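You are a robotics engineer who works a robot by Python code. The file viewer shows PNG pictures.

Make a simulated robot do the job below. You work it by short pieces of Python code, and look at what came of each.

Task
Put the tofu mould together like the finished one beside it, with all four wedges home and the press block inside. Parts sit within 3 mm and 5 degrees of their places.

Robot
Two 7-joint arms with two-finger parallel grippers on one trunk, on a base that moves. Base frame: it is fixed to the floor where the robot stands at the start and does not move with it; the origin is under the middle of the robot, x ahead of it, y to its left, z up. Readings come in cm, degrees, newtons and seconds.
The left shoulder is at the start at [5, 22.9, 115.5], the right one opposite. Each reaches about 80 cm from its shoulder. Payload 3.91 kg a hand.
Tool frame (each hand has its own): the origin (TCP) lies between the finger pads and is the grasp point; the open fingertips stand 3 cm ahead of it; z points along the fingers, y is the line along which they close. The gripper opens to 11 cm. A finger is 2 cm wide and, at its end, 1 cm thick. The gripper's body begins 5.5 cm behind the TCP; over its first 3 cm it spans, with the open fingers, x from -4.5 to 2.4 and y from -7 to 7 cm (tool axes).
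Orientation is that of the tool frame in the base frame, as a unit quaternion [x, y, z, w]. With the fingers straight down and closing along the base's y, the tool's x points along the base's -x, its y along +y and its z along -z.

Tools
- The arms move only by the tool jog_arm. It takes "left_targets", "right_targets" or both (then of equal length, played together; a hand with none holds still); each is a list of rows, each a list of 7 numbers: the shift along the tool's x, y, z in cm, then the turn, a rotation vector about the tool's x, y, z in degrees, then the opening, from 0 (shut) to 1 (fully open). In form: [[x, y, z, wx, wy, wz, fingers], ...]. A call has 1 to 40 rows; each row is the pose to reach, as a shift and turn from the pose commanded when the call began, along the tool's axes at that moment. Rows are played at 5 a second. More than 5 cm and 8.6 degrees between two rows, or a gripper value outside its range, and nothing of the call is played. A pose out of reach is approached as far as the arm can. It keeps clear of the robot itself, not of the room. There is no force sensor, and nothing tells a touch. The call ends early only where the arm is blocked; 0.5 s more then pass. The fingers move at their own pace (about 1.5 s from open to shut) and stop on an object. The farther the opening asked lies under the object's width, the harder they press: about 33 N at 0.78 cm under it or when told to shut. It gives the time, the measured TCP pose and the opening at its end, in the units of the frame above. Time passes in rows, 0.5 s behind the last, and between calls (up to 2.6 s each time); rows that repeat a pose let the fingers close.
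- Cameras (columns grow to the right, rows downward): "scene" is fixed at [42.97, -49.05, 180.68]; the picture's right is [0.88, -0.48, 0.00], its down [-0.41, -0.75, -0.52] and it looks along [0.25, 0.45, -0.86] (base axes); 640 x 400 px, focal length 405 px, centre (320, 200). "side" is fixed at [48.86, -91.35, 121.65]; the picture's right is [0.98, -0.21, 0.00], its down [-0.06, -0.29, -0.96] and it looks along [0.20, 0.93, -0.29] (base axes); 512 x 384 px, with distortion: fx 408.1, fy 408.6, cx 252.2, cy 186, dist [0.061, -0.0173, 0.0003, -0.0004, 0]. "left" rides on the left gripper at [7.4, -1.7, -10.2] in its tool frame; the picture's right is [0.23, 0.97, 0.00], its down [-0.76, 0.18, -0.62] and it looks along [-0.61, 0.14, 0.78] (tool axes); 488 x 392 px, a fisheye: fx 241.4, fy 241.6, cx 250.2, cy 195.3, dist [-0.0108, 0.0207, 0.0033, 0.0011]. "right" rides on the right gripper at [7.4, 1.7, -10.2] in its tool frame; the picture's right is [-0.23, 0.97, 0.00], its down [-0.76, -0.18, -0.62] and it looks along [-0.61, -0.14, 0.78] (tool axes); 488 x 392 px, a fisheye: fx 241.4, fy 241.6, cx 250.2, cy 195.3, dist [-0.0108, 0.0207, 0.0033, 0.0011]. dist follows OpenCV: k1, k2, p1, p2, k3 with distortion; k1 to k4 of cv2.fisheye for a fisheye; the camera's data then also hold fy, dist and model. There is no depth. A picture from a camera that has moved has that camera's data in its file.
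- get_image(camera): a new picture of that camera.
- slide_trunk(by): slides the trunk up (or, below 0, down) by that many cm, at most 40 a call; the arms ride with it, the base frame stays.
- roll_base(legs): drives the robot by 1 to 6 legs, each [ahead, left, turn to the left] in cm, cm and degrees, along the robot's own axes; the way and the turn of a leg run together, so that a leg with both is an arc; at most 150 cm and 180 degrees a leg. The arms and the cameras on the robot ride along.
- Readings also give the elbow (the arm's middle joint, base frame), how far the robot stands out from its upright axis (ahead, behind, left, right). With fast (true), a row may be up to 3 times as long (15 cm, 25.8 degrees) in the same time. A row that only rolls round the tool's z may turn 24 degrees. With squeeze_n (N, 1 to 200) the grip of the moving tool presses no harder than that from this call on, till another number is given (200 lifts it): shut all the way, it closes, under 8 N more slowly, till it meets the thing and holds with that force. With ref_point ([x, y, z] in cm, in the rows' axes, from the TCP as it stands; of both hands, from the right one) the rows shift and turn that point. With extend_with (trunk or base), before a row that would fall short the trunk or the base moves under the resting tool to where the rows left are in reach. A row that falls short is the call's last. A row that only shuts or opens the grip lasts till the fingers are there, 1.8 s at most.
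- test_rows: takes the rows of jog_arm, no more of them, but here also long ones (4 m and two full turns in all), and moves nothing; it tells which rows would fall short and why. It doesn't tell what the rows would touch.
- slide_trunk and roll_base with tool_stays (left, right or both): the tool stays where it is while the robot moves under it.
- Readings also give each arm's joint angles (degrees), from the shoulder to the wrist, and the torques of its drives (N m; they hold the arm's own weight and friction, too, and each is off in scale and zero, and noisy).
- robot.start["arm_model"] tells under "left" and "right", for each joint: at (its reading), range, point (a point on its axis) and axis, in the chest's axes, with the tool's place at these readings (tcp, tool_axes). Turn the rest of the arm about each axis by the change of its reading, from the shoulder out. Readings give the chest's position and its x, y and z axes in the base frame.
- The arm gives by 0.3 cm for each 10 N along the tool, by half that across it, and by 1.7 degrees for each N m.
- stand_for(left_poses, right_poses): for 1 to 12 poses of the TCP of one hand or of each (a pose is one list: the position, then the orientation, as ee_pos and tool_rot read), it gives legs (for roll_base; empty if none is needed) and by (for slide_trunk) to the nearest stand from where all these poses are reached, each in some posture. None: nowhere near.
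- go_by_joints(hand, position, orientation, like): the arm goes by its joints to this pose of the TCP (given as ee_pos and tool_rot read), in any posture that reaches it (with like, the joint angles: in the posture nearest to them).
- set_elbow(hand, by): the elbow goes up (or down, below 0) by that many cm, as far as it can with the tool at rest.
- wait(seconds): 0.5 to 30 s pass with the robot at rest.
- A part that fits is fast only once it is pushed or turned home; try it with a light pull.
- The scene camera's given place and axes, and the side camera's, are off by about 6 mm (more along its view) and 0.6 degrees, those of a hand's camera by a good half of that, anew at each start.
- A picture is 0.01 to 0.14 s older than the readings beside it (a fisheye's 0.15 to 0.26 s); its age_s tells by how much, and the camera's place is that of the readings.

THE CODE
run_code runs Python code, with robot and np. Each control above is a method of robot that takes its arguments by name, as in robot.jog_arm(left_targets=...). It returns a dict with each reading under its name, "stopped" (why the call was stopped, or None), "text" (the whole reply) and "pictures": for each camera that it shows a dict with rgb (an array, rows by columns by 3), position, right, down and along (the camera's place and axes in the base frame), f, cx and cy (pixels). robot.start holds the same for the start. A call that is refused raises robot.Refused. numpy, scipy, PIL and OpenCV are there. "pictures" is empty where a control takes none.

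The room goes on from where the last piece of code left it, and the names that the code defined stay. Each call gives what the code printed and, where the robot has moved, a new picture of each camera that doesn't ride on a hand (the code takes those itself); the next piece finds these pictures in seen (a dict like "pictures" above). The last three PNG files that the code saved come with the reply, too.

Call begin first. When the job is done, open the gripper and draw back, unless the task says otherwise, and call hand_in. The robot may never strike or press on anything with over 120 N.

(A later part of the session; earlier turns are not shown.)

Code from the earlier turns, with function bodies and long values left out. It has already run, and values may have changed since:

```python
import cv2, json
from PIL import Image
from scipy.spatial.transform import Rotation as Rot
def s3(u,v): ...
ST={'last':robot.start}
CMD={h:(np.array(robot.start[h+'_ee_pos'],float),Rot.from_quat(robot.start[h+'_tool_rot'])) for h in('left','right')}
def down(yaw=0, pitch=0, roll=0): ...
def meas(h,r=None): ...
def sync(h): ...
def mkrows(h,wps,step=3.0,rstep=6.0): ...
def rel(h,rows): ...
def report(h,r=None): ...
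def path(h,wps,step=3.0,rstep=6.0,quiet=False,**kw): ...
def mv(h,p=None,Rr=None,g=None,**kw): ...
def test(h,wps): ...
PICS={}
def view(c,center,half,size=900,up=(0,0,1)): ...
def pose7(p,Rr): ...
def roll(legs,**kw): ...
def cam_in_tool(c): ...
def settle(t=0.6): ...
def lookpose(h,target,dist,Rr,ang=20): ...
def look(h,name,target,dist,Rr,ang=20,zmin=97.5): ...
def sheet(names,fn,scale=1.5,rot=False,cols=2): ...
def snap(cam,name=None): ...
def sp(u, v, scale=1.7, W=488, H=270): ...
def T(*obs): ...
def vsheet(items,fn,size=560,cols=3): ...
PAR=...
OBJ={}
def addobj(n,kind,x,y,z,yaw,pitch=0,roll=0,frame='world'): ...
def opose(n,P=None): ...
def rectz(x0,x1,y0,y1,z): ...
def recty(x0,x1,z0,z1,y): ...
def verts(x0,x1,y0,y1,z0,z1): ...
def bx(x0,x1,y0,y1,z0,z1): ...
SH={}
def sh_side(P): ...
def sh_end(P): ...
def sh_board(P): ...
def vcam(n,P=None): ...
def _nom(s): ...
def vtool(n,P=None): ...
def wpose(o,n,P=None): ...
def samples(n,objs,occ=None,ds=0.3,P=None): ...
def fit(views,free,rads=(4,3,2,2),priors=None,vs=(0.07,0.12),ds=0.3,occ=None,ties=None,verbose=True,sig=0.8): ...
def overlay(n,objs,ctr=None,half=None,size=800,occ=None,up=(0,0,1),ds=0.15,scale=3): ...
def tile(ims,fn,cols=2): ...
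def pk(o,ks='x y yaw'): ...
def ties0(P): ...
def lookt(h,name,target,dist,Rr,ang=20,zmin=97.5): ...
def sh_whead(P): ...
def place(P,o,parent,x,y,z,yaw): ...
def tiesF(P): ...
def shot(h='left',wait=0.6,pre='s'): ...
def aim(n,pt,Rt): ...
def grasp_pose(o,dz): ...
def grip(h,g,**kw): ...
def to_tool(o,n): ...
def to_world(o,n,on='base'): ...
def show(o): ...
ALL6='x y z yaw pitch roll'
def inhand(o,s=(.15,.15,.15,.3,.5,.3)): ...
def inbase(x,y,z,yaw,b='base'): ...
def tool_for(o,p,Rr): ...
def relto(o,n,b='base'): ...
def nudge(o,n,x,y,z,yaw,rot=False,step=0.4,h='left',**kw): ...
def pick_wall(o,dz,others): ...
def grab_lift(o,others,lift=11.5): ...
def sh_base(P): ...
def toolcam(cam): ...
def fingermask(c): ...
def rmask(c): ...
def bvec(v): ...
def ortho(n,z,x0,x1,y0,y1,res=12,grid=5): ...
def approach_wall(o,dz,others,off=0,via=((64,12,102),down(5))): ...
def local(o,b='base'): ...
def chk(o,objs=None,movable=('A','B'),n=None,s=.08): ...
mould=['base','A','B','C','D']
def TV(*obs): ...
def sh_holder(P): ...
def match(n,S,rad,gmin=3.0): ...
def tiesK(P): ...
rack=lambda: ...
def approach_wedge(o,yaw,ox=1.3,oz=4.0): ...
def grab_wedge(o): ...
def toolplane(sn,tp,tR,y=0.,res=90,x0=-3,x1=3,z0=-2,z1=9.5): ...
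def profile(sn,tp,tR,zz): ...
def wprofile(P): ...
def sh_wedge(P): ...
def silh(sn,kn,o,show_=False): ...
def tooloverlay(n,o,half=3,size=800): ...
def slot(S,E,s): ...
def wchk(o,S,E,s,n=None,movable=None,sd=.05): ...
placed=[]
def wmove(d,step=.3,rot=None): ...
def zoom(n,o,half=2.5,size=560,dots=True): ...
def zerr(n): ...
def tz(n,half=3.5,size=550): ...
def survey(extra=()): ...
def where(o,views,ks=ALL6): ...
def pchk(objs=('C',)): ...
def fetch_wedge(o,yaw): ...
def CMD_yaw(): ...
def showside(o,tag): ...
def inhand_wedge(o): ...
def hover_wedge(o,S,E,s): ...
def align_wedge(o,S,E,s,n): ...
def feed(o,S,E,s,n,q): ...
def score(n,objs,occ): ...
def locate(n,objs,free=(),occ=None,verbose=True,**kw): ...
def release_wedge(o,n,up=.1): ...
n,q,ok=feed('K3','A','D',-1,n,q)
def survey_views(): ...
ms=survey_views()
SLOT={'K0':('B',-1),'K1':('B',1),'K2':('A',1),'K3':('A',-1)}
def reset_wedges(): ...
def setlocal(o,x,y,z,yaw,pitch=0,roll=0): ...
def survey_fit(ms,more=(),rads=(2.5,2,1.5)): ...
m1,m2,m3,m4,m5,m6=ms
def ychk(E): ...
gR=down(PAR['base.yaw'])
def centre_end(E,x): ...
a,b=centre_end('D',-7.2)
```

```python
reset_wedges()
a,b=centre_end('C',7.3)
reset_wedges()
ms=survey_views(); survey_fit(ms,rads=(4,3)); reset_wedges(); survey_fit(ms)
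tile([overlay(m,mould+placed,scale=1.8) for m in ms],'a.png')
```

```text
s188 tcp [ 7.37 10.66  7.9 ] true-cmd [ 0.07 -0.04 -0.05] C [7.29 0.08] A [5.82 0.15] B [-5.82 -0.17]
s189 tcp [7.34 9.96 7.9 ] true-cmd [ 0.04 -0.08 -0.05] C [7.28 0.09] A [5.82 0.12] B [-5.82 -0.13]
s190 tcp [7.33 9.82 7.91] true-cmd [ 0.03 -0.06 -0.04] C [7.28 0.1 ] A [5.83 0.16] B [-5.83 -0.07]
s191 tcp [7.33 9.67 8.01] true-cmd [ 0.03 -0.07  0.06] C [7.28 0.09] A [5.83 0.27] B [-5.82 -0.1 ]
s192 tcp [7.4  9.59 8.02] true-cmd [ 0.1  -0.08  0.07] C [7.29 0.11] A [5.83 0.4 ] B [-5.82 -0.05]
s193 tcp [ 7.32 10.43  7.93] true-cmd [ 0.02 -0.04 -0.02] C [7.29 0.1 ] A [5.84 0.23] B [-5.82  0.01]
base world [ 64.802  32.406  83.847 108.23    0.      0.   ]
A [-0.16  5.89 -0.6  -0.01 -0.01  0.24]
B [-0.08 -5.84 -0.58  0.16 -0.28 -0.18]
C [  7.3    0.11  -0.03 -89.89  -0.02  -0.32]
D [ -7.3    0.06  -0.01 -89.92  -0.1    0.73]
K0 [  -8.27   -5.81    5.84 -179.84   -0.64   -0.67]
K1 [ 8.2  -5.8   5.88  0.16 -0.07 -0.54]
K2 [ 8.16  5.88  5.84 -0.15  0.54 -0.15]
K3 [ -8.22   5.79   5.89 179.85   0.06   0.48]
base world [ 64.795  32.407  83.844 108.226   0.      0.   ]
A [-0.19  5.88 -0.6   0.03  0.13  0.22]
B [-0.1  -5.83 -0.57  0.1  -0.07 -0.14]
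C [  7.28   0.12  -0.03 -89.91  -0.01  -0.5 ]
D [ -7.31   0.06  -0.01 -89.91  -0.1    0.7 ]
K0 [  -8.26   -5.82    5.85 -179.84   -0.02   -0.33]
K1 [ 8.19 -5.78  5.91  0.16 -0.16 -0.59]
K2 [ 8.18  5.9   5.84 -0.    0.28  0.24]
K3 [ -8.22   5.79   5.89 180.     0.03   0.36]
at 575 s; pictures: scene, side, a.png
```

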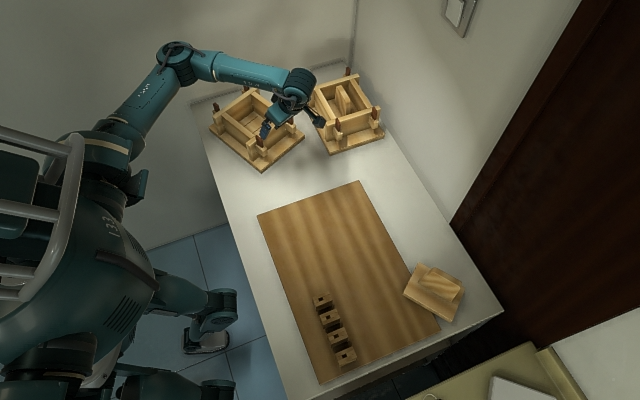

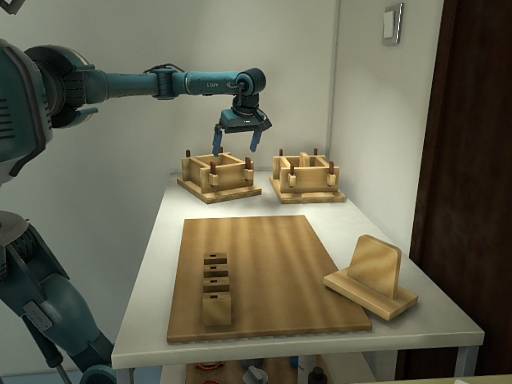

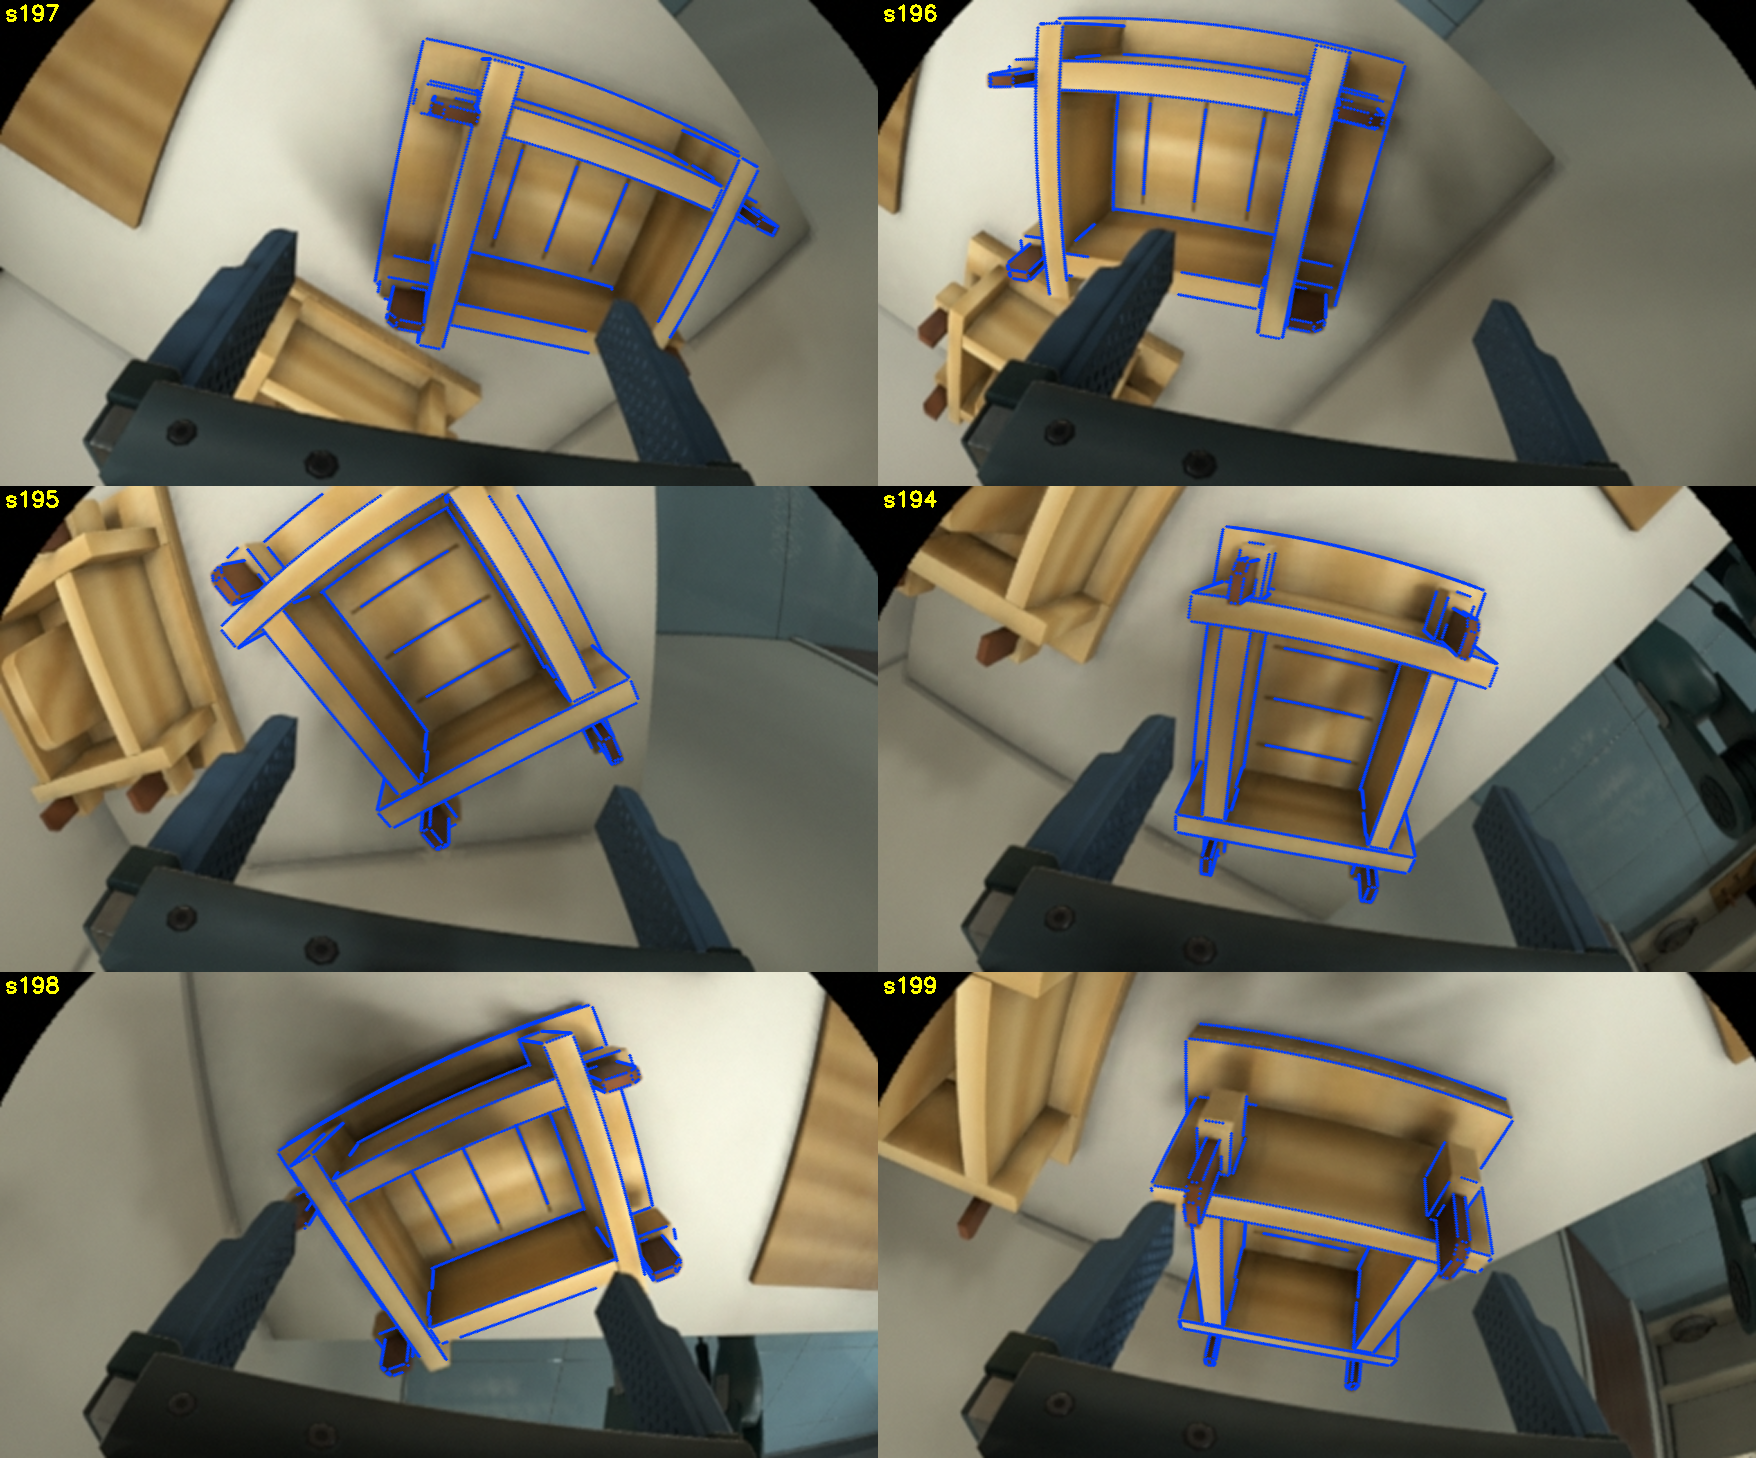

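```python
import inspect
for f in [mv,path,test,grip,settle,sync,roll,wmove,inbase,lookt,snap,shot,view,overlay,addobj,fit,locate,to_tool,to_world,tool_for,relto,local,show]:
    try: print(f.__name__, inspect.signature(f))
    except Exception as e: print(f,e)
print(list(PICS.keys()))
print(list(OBJ.keys()))
print(PAR)
print(SH.keys())
snap('scene','b0'); snap('side','b1')
from PIL import Image
Image.fromarray(PICS['b0']['rgb']).resize((1280,800),Image.LANCZOS).save('b0.png')
Image.fromarray(PICS['b1']['rgb']).resize((1024,768),Image.LANCZOS).save('b1.png')
```

```text
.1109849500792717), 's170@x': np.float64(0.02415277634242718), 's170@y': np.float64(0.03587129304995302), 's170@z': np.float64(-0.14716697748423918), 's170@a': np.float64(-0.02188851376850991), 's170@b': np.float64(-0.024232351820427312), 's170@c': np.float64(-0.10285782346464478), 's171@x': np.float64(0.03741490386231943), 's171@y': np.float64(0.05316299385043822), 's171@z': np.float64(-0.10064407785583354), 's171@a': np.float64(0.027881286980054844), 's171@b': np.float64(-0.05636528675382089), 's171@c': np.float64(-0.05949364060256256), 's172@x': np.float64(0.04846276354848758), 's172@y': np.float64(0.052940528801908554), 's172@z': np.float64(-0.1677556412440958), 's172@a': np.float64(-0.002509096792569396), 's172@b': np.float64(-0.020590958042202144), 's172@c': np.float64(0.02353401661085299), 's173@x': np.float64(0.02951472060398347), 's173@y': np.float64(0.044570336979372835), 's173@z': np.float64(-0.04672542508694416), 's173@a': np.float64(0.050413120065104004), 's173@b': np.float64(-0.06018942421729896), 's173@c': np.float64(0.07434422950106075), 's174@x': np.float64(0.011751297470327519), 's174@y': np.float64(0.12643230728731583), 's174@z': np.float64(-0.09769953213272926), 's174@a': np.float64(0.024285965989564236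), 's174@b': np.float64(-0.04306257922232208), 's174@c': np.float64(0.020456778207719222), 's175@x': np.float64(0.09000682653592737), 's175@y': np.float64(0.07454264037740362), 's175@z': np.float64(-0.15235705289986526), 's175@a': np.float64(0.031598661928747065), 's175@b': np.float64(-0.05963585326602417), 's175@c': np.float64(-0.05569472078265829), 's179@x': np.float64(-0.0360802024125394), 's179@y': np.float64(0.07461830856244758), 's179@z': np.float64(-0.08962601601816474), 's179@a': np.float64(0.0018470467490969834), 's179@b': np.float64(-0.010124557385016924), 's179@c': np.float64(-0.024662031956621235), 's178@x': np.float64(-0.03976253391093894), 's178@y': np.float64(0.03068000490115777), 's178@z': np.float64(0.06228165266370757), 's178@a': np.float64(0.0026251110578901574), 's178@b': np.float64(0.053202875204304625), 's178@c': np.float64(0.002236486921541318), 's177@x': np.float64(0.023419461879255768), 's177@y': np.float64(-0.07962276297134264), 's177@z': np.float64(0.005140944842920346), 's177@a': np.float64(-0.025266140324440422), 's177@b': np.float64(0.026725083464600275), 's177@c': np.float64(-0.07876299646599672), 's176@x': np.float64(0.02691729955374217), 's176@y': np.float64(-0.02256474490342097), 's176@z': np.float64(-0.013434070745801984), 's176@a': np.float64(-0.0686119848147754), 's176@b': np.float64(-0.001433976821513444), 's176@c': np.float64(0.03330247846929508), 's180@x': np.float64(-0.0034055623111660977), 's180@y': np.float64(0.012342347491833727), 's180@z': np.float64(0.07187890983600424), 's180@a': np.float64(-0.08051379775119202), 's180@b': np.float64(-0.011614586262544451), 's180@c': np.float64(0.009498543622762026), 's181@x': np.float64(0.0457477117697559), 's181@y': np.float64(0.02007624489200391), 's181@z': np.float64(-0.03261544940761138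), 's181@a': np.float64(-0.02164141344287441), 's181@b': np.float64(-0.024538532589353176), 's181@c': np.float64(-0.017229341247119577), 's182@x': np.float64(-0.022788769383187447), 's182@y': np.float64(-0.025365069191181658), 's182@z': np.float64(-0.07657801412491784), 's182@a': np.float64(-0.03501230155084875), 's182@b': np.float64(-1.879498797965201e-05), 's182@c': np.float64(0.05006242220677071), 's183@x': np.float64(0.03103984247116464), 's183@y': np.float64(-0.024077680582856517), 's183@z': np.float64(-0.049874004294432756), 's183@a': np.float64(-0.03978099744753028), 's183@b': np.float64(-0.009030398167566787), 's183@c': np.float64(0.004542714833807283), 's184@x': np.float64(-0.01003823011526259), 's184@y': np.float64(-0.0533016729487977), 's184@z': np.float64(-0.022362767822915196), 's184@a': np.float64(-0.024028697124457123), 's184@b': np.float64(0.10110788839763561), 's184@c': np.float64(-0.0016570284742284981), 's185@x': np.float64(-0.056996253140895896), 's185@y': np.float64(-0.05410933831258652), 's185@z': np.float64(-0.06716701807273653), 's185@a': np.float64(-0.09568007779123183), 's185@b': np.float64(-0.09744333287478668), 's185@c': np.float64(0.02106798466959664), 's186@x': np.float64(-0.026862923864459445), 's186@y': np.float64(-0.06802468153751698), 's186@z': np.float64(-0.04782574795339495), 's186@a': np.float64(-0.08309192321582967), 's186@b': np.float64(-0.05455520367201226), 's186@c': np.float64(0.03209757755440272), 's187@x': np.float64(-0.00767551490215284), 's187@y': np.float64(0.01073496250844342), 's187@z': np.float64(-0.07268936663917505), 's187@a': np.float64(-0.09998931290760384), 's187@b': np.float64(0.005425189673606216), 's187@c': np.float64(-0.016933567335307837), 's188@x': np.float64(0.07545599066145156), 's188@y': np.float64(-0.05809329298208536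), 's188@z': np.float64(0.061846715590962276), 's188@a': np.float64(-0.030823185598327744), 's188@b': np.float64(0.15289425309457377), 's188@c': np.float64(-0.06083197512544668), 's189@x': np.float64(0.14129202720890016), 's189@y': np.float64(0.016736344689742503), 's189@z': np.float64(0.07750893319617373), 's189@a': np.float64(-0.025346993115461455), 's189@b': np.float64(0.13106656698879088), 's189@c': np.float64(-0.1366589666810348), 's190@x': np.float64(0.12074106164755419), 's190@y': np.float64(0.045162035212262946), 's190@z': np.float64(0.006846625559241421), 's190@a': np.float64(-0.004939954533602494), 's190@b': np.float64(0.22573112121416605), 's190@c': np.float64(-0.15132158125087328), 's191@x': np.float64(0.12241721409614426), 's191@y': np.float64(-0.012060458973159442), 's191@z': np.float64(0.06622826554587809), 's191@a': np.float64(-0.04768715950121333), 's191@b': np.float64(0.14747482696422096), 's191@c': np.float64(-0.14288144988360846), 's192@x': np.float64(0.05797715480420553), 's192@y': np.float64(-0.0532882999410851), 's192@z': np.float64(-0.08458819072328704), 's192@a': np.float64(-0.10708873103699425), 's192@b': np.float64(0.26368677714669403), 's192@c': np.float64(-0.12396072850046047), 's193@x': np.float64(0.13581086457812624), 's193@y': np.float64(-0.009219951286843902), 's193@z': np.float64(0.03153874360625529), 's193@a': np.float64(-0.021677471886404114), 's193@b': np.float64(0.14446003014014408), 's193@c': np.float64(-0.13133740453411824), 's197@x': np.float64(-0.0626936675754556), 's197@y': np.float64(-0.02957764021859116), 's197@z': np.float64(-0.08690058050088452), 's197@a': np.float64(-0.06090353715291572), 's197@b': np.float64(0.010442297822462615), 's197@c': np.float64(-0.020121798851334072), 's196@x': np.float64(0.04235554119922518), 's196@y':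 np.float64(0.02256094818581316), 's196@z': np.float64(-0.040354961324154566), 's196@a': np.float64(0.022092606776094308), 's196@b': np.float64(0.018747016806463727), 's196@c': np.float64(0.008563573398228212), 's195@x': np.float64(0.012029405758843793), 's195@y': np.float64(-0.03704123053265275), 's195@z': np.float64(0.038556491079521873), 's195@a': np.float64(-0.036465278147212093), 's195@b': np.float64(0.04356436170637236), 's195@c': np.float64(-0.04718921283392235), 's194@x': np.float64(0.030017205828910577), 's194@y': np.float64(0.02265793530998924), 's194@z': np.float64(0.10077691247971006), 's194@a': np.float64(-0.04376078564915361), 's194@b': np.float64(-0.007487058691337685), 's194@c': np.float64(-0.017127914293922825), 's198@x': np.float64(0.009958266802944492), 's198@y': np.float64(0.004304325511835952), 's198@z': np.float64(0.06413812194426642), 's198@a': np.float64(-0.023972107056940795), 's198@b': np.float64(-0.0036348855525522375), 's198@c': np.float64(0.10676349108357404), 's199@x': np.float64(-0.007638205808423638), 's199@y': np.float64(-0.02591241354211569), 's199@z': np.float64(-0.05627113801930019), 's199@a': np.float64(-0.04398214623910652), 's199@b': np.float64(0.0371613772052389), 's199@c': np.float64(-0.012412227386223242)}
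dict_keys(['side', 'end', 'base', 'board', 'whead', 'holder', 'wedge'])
at 575 s; pictures: b0.png, b1.png
```

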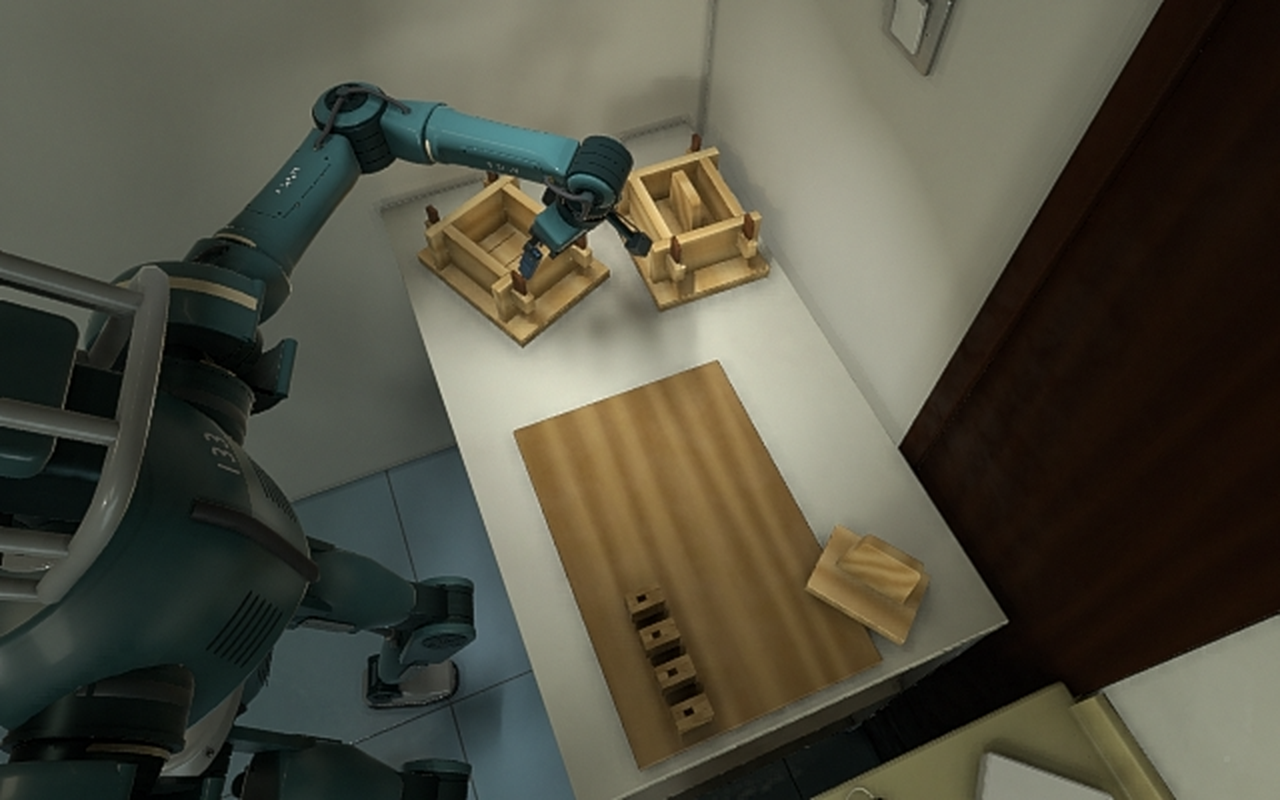

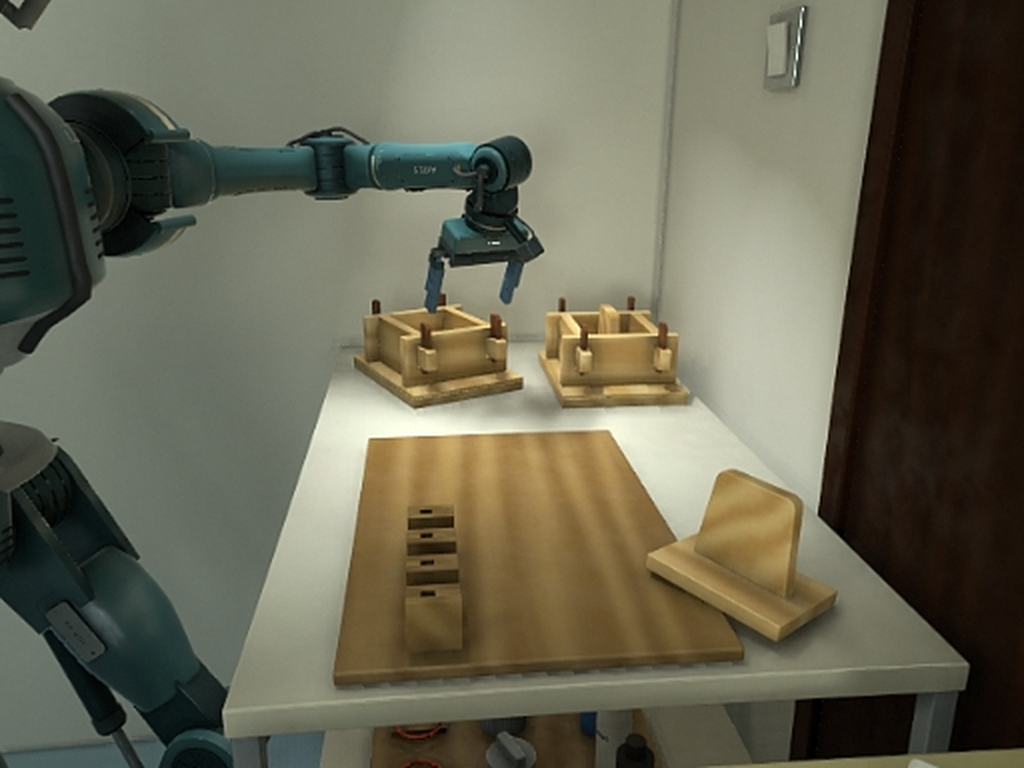

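```python
print(list(PICS.keys())[:60])
print(list(OBJ.keys()))
print({k:round(float(v),2) for k,v in PAR.items() if '@' not in k and '.' not in k})
print(OBJ['base'],OBJ['A'])
e,b=SH['end'](PAR); print(np.array(e).shape, np.array(e)[:2], b)
```

```text
['L0', 'R0', 'S0', 'D0', 'L1', 'L2', 'R1', 'P1', 'P2', 'P3', 'P4', 'W1', 'W2', 'P5', 'P6', 'B1', 'B2', 'B3', 'B4', 'B5', 'B6', 'F1', 'F2', 'F3', 's1', 's2', 's3', 's4', 's5', 's6', 's7', 's8', 's9', 's10', 's11', 's12', 's13', 's14', 's15', 's16', 's17', 's18', 's19', 's20', 's21', 's22', 's23', 's24', 's25', 's26', 's27', 's28', 's29', 's30', 's31', 's32', 's33', 's34', 's35', 's36']
['A', 'B', 'C', 'D', 'base', 'board', 'Fb', 'FA', 'FB', 'FC', 'FD', 'FW0', 'FW1', 'FW2', 'FW3', 'B0', 'K0', 'H0', 'K1', 'H1', 'K2', 'H2', 'K3', 'H3']
{'t': 1.6, 'Ls': 13.0, 'Hs': 8.0, 'Lt': 4.64, 'tz0': 3.52, 'tz1': 6.5, 'sl0': 1.54, 'sl1': 2.79, 'sw': 0.75, 'Le': 17.2, 'He': 7.5, 'mx': 5.8, 'mw': 1.75, 'mz0': 2.96, 'mz1': 6.11, 'BL': 23.92, 'BW': 18.36, 'BH': 1.9, 'gx': 5.8, 'gw': 1.79, 'gL': 13.15, 'gd': 0.5, 'bL': 45.93, 'bW': 30.85, 'left#x': -0.17, 'left#y': -0.08, 'left#z': 0.46, 'left#a': -0.22, 'left#b': -0.1, 'left#c': -0.1, 'right#x': 0.0, 'right#y': 0.0, 'right#z': 0.0, 'right#a': 0.0, 'right#b': 0.0, 'right#c': 0.0, 'scene#x': 0.0, 'scene#y': 0.0, 'scene#z': 0.0, 'scene#a': 0.0, 'scene#b': 0.0, 'scene#c': 0.0, 'side#x': -0.13, 'side#y': -0.73, 'side#z': 0.83, 'side#a': -0.59, 'side#b': 0.29, 'side#c': -0.37, 'wt': 0.62, 'hh': 3.6, 'hw': 2.1, 'hw0': 2.1, 'ch': 0.6, 'chz': 0.6, 'shl': 4.0, 'sh1': 1.0, 'sh0': 0.7, 'fe': 0.02, 'fw': 0.08, 'fwz': 0.0, 'fs': 5.8, 'dl': 4.0, 'seam': 6.57, 'oL': 4.17, 'oW': 2.42, 'oH': 4.25, 'shb': 3.1, 'shf': 2.7, 'tb': 0.25, 'tf': 0.72}
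{'kind': 'base', 'frame': 'world'} {'kind': 'side', 'frame': 'world', 'on': 'base'}
(28, 2, 3) [[[-8.6 -0.8  7.5]
  [ 8.6 -0.8  7.5]]

 [[-8.6  0.8  7.5]
  [ 8.6  0.8  7.5]]] [((-8.6, -0.8, 0), (8.6, 0.8, 7.5))]
at 575 s; pictures: none, as the robot has not moved
```

```python
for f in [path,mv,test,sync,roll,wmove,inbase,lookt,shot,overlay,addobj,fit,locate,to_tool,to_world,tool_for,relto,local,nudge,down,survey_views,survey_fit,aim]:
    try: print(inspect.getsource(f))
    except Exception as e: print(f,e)
ims=[]
for n in ['b1','b0','W3','s4','s16','s29']:
    try:
        ims.append(view(vcam(n),np.array([83,-34,86.]),11,size=500))
    except Exception as e: print(n,e)
print(type(ims[0]))
```

```text
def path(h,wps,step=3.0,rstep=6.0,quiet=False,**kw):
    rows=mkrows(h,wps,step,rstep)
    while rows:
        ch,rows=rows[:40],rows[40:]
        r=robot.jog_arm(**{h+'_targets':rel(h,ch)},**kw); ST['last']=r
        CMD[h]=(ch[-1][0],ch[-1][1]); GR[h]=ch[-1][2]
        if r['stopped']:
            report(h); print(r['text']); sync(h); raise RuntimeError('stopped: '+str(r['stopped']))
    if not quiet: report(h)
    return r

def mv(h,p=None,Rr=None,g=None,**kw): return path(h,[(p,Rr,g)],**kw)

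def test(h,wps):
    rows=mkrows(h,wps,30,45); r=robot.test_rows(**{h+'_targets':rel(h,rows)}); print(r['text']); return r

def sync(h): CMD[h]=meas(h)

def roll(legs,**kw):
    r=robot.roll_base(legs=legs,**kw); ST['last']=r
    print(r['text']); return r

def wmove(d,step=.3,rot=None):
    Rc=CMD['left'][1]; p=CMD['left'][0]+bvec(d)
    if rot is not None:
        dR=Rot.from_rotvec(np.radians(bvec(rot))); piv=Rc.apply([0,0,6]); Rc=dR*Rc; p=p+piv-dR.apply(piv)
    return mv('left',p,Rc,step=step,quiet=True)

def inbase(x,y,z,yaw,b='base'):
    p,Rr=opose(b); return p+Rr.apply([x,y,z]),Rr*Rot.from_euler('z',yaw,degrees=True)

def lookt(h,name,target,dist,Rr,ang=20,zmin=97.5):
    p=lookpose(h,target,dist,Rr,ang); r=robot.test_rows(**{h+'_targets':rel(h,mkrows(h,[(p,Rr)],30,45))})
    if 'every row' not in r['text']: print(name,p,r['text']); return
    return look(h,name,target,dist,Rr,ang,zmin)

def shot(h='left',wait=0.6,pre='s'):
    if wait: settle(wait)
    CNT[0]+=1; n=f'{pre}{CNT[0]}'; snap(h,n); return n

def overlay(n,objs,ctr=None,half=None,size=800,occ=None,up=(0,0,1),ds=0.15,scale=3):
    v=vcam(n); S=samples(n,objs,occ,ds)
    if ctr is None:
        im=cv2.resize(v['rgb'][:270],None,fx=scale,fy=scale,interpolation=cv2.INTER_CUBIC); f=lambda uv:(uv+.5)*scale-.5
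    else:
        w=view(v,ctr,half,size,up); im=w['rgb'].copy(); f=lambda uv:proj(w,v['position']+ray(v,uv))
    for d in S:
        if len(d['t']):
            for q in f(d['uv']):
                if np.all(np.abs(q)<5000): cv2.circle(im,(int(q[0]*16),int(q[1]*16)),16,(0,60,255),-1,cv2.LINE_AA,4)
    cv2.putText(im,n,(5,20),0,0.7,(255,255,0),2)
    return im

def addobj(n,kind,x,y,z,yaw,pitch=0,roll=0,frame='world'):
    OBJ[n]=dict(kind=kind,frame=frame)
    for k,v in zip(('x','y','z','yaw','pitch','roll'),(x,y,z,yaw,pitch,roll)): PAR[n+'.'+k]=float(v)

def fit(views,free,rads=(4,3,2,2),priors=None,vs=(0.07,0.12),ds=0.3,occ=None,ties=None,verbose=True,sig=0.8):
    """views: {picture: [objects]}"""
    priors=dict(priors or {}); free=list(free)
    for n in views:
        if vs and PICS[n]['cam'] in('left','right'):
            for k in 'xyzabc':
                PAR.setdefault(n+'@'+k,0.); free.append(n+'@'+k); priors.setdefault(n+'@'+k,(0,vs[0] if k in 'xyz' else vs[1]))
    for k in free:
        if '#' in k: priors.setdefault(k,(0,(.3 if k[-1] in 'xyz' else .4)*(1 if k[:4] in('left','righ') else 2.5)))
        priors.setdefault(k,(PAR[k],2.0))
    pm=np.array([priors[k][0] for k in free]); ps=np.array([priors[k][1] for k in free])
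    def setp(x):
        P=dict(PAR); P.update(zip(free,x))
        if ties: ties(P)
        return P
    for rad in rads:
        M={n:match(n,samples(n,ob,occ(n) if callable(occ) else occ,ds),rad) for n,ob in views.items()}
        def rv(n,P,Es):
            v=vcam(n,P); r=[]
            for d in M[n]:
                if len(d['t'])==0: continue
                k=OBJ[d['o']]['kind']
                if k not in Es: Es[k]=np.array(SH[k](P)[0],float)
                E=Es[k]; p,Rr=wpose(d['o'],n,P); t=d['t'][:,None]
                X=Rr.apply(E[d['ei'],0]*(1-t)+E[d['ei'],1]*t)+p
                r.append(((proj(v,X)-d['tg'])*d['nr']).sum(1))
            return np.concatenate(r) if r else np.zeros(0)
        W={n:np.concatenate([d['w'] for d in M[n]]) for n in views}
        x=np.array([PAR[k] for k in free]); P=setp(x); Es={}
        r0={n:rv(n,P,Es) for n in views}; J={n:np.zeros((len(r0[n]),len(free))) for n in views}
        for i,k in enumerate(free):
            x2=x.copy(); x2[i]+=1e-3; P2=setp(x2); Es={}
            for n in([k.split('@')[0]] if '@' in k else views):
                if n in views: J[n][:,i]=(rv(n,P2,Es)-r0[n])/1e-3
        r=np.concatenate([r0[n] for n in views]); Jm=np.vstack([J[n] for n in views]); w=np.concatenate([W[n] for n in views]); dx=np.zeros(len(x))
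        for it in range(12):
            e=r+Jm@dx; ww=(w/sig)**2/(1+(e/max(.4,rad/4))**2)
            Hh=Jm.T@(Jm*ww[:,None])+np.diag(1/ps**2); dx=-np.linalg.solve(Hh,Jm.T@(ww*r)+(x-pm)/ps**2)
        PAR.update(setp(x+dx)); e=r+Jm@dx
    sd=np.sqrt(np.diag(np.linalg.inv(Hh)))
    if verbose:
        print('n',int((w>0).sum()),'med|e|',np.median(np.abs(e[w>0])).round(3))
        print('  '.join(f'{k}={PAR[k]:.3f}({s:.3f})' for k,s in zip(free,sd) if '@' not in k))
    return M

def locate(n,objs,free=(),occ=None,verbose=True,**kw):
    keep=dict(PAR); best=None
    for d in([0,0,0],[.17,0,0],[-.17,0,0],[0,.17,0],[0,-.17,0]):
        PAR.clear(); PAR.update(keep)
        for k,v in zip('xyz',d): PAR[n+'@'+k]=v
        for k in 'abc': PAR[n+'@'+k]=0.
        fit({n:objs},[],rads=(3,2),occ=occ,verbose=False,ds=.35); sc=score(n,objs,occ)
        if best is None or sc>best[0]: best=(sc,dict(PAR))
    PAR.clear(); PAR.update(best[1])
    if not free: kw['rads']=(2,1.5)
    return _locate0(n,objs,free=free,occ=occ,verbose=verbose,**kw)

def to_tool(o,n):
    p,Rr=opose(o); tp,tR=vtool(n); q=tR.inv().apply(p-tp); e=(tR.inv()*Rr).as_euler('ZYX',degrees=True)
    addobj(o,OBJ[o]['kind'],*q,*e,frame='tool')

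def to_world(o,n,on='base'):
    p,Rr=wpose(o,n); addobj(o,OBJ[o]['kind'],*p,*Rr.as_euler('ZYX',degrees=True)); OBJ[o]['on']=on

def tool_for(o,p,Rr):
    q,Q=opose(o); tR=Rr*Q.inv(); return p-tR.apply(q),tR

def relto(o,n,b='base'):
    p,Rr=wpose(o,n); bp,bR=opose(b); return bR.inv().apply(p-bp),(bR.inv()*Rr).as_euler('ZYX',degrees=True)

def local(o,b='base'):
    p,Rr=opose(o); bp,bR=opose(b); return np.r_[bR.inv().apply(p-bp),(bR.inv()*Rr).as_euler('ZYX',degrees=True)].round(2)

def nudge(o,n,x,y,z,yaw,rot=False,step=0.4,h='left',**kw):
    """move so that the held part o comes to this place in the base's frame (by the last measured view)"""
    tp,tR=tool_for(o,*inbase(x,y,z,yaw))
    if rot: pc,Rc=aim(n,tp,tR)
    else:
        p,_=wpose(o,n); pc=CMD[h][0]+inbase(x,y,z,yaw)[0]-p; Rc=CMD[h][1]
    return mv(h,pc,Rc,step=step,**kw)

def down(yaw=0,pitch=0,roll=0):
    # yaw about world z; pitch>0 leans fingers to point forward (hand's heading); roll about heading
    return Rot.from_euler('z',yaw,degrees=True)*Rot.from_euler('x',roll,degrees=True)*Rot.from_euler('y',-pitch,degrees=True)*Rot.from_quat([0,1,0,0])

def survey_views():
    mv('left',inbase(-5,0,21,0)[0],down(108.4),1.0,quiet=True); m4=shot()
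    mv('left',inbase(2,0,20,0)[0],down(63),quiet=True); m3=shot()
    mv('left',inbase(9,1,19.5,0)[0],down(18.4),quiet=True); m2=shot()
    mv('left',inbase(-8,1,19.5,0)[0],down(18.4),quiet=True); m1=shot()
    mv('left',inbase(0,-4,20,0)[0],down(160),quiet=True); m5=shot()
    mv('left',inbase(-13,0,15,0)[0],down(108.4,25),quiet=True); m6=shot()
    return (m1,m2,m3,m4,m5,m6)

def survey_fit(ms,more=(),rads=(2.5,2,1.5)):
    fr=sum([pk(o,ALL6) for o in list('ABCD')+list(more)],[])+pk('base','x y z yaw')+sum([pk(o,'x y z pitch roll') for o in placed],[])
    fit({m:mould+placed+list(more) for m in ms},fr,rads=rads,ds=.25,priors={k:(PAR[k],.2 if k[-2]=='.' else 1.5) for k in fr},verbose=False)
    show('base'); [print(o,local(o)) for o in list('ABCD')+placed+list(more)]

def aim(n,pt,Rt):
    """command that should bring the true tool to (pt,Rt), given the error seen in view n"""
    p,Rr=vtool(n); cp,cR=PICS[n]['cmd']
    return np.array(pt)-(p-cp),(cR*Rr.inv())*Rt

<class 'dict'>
at 575 s; pictures: none, as the robot has not moved
```

```python
tile([i['rgb'] for i in ims],'t1.png',cols=3)
ims=[]
fp,_=opose('Fb')
for n in ['F1','F2','F3','L2','b1','b0']:
    ims.append(view(vcam(n),fp+[0,0,5],11,size=500)['rgb'])
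tile(ims,'t2.png',cols=3)
```

```text
at 575 s; pictures: t1.png, t2.png
```

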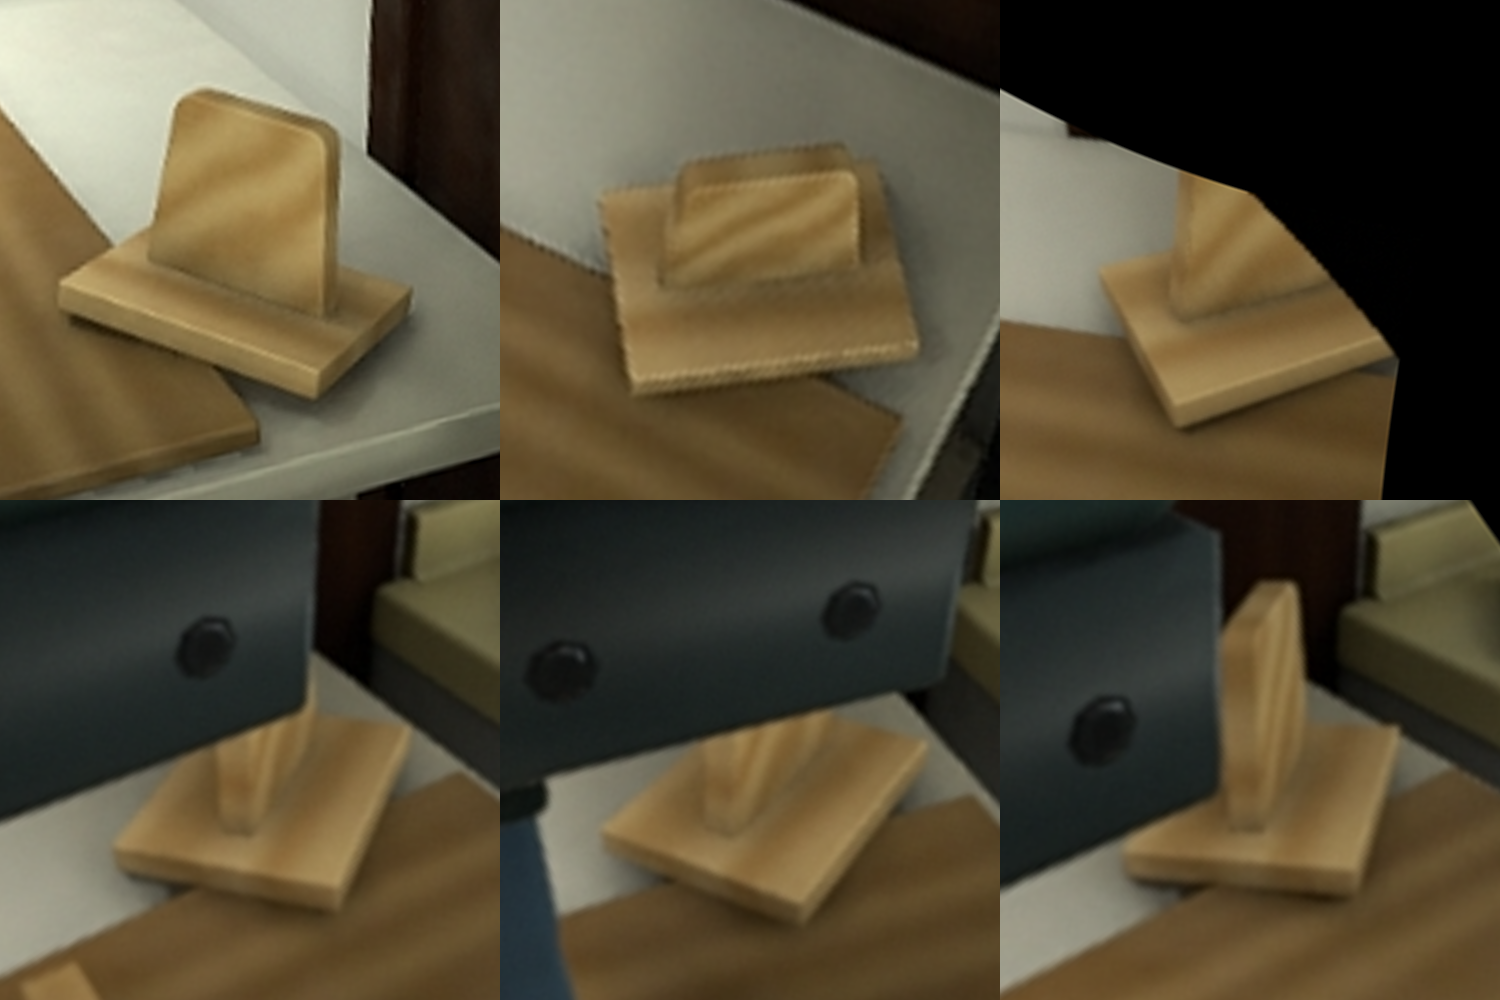

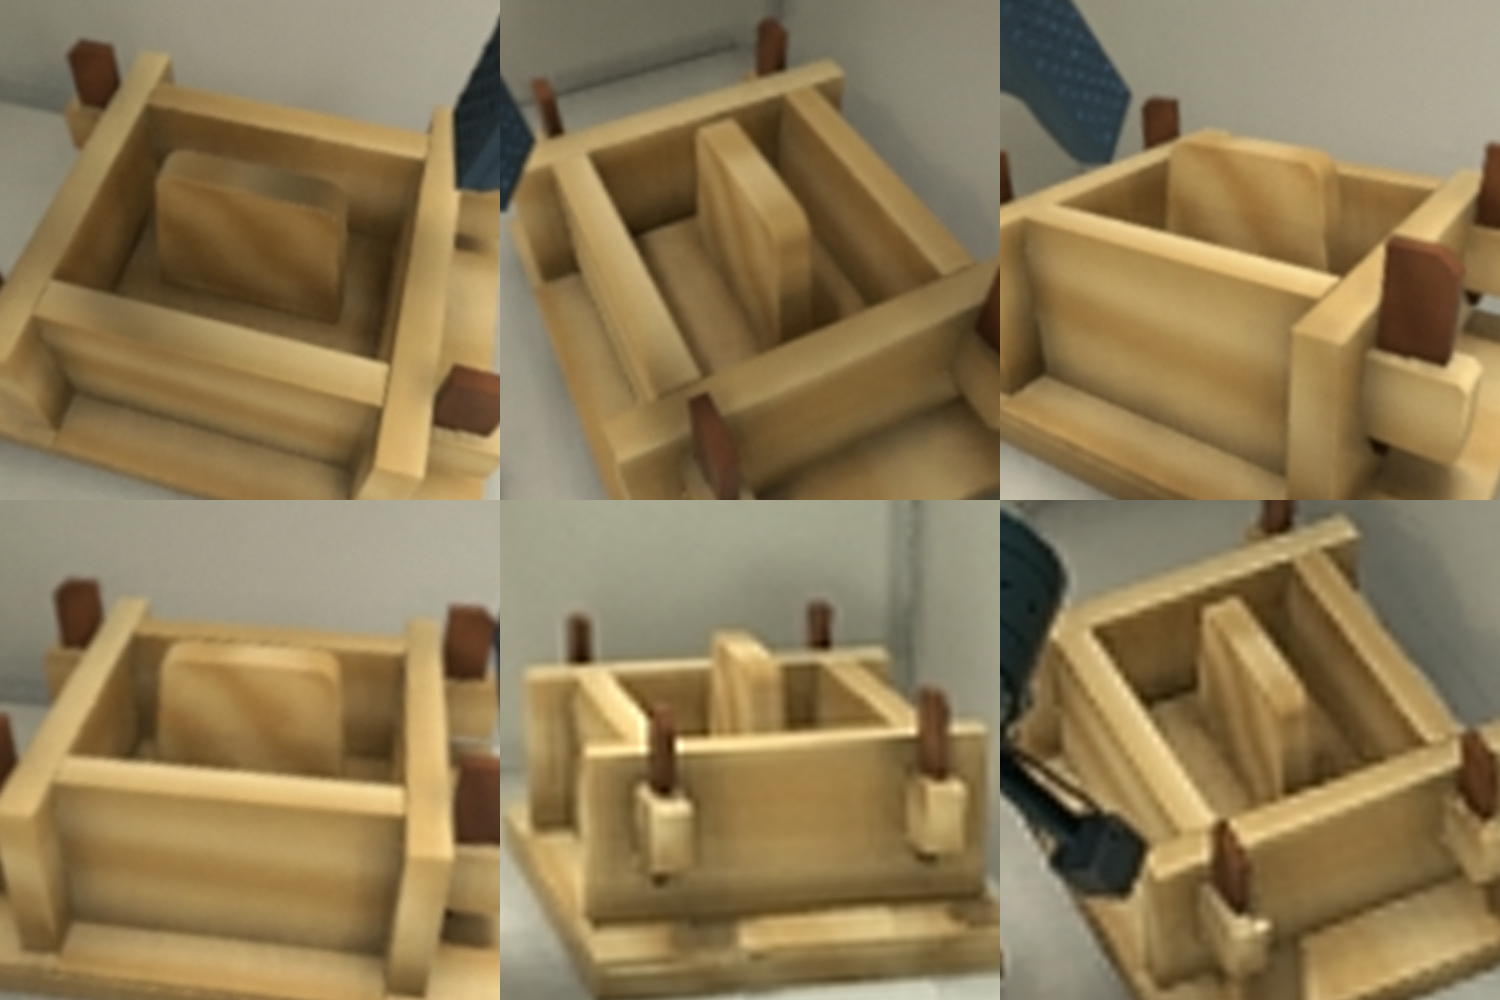

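```python
PAR.update(pL=12.6,pW=9.6,pH=1.5,gL_=7.8,gT=1.6,gH=8.7,gR=1.0)
def sh_block(P):
    a=P['pL']/2;b=P['pW']/2;h=P['pH']; l=P['gL_']/2;t=P['gT']/2;H=P['gH'];r=P['gR']
    E=rectz(-a,a,-b,b,h)+rectz(-a,a,-b,b,0)+verts(-a,a,-b,b,0,h)
    E+=rectz(-l,l,-t,t,h)+verts(-l,l,-t,t,h,H-r)
    for y in(-t,t): E+=[[(-l+r,y,H),(l-r,y,H)]]
    return E,[bx(-a,a,-b,b,0,h),bx(-l,l,-t,t,h,H-r),bx(-l+r,l-r,-t,t,h,H)]
SH['block']=sh_block
p0=CMD['left'][0].copy()
mv('left',p0+[0,0,6],quiet=True)
for yaw,pit,pp in[(-40,25,(68,-18,104)),(-20,30,(70,-26,104)),(-60,25,(72,-15,104))]:
    test('left',[(np.array([66,5,106.]),down(30,10)),(np.array(pp,float),down(yaw,pit))])
```

```text
every row is in reach
every row is in reach
every row is in reach
at 576 s; pictures: scene, side
```

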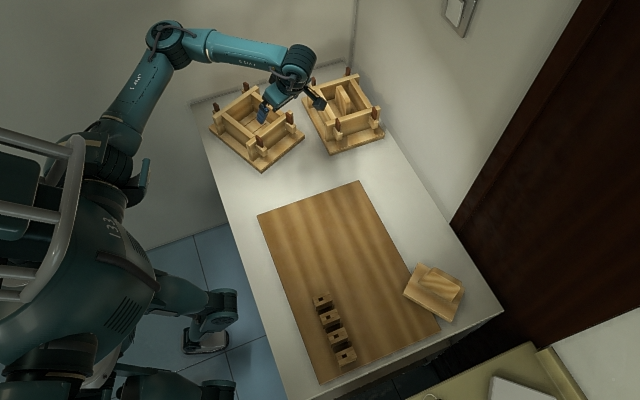

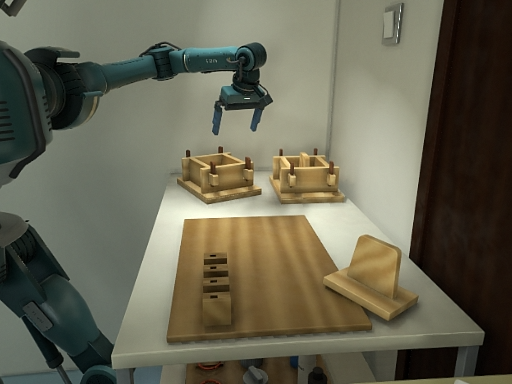

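```python
path('left',[(np.array([66,5,106.]),down(30,10),1.0),(np.array([72,-15,103.]),down(-60,30),1.0)]); q1=shot()
mv('left',np.array([70,-22,101.]),down(-40,35)); q2=shot()
mv('left',np.array([70,-30,100.]),down(-15,35)); q3=shot()
print(ST['last']['text'])
tile([view(vcam(n),np.array([83,-34,86.]),12,size=600)['rgb'] for n in (q1,q2,q3)]+[cv2.resize(PICS[q3]['rgb'],(600,600))],'t1.png',cols=2)
```

```text
left t 582.0 pos [ 71.97 -14.95 102.86] err [-0.03  0.05 -0.14] roterr [0.06 0.29 0.13] open 10.99 J [101.7, 43.8, -98.0, 92.9, -88.8, 60.6, -164.9] elb [56.57, 21.22, 119.34] stopped None
left t 583.8 pos [ 69.82 -21.79 101.08] err [-0.18  0.21  0.08] roterr [ 0.11 -0.06  0.32] open 10.99 J [102.4, 31.2, -103.3, 94.9, -108.7, 60.2, -123.8] elb [57.84, 14.66, 120.34] stopped None
left t 586.5 pos [ 69.99 -29.9   99.9 ] err [-0.01  0.1  -0.1 ] roterr [-0.08 -0.1  -0.09] open 10.99 J [100.0, 8.6, -103.9, 73.5, -111.9, 72.5, -99.6] elb [55.81, 2.29, 119.34] stopped None
time_s: 587.1
left_ee_pos: [69.99, -29.89, 99.88]
left_tool_rot: [0.125, 0.945, -0.04, 0.299]
left_opening: 10.99
left_joint angles: [100.0, 8.6, -103.9, 73.5, -111.9, 72.5, -99.6]
left_joint torques: [14.72, 0.79, 4.65, -1.77, -0.53, -0.13, 0.01]
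left_elbow: [55.81, 2.29, 119.34]
right_ee_pos: [23.32, -45.7, 107.74]
right_tool_rot: [0.213, 0.977, 0.001, -0.001]
right_opening: 10.97
right_joint angles: [98.9, 87.1, -68.2, 137.7, -65.8, 109.8, -125.0]
right_joint torques: [4.94, -1.34, 3.81, -1.94, 0.1, -0.03, -0.1]
right_elbow: [-2.17, -58.47, 115.94]
trunk travel left (down, up): [-36.9, 13.4]
robot x, y, heading: [13.27, -6.07, -24.5]
stands out: [65.2, 29.5, 32.3, 60.1]
chest position: [13.14, -5.9, 114.76]
chest axes: [[0.9097, -0.4152, 0.0], [0.4152, 0.9097, 0.0], [0.0, 0.0, 1.0]]
at 587 s; pictures: scene, side, t1.png
```

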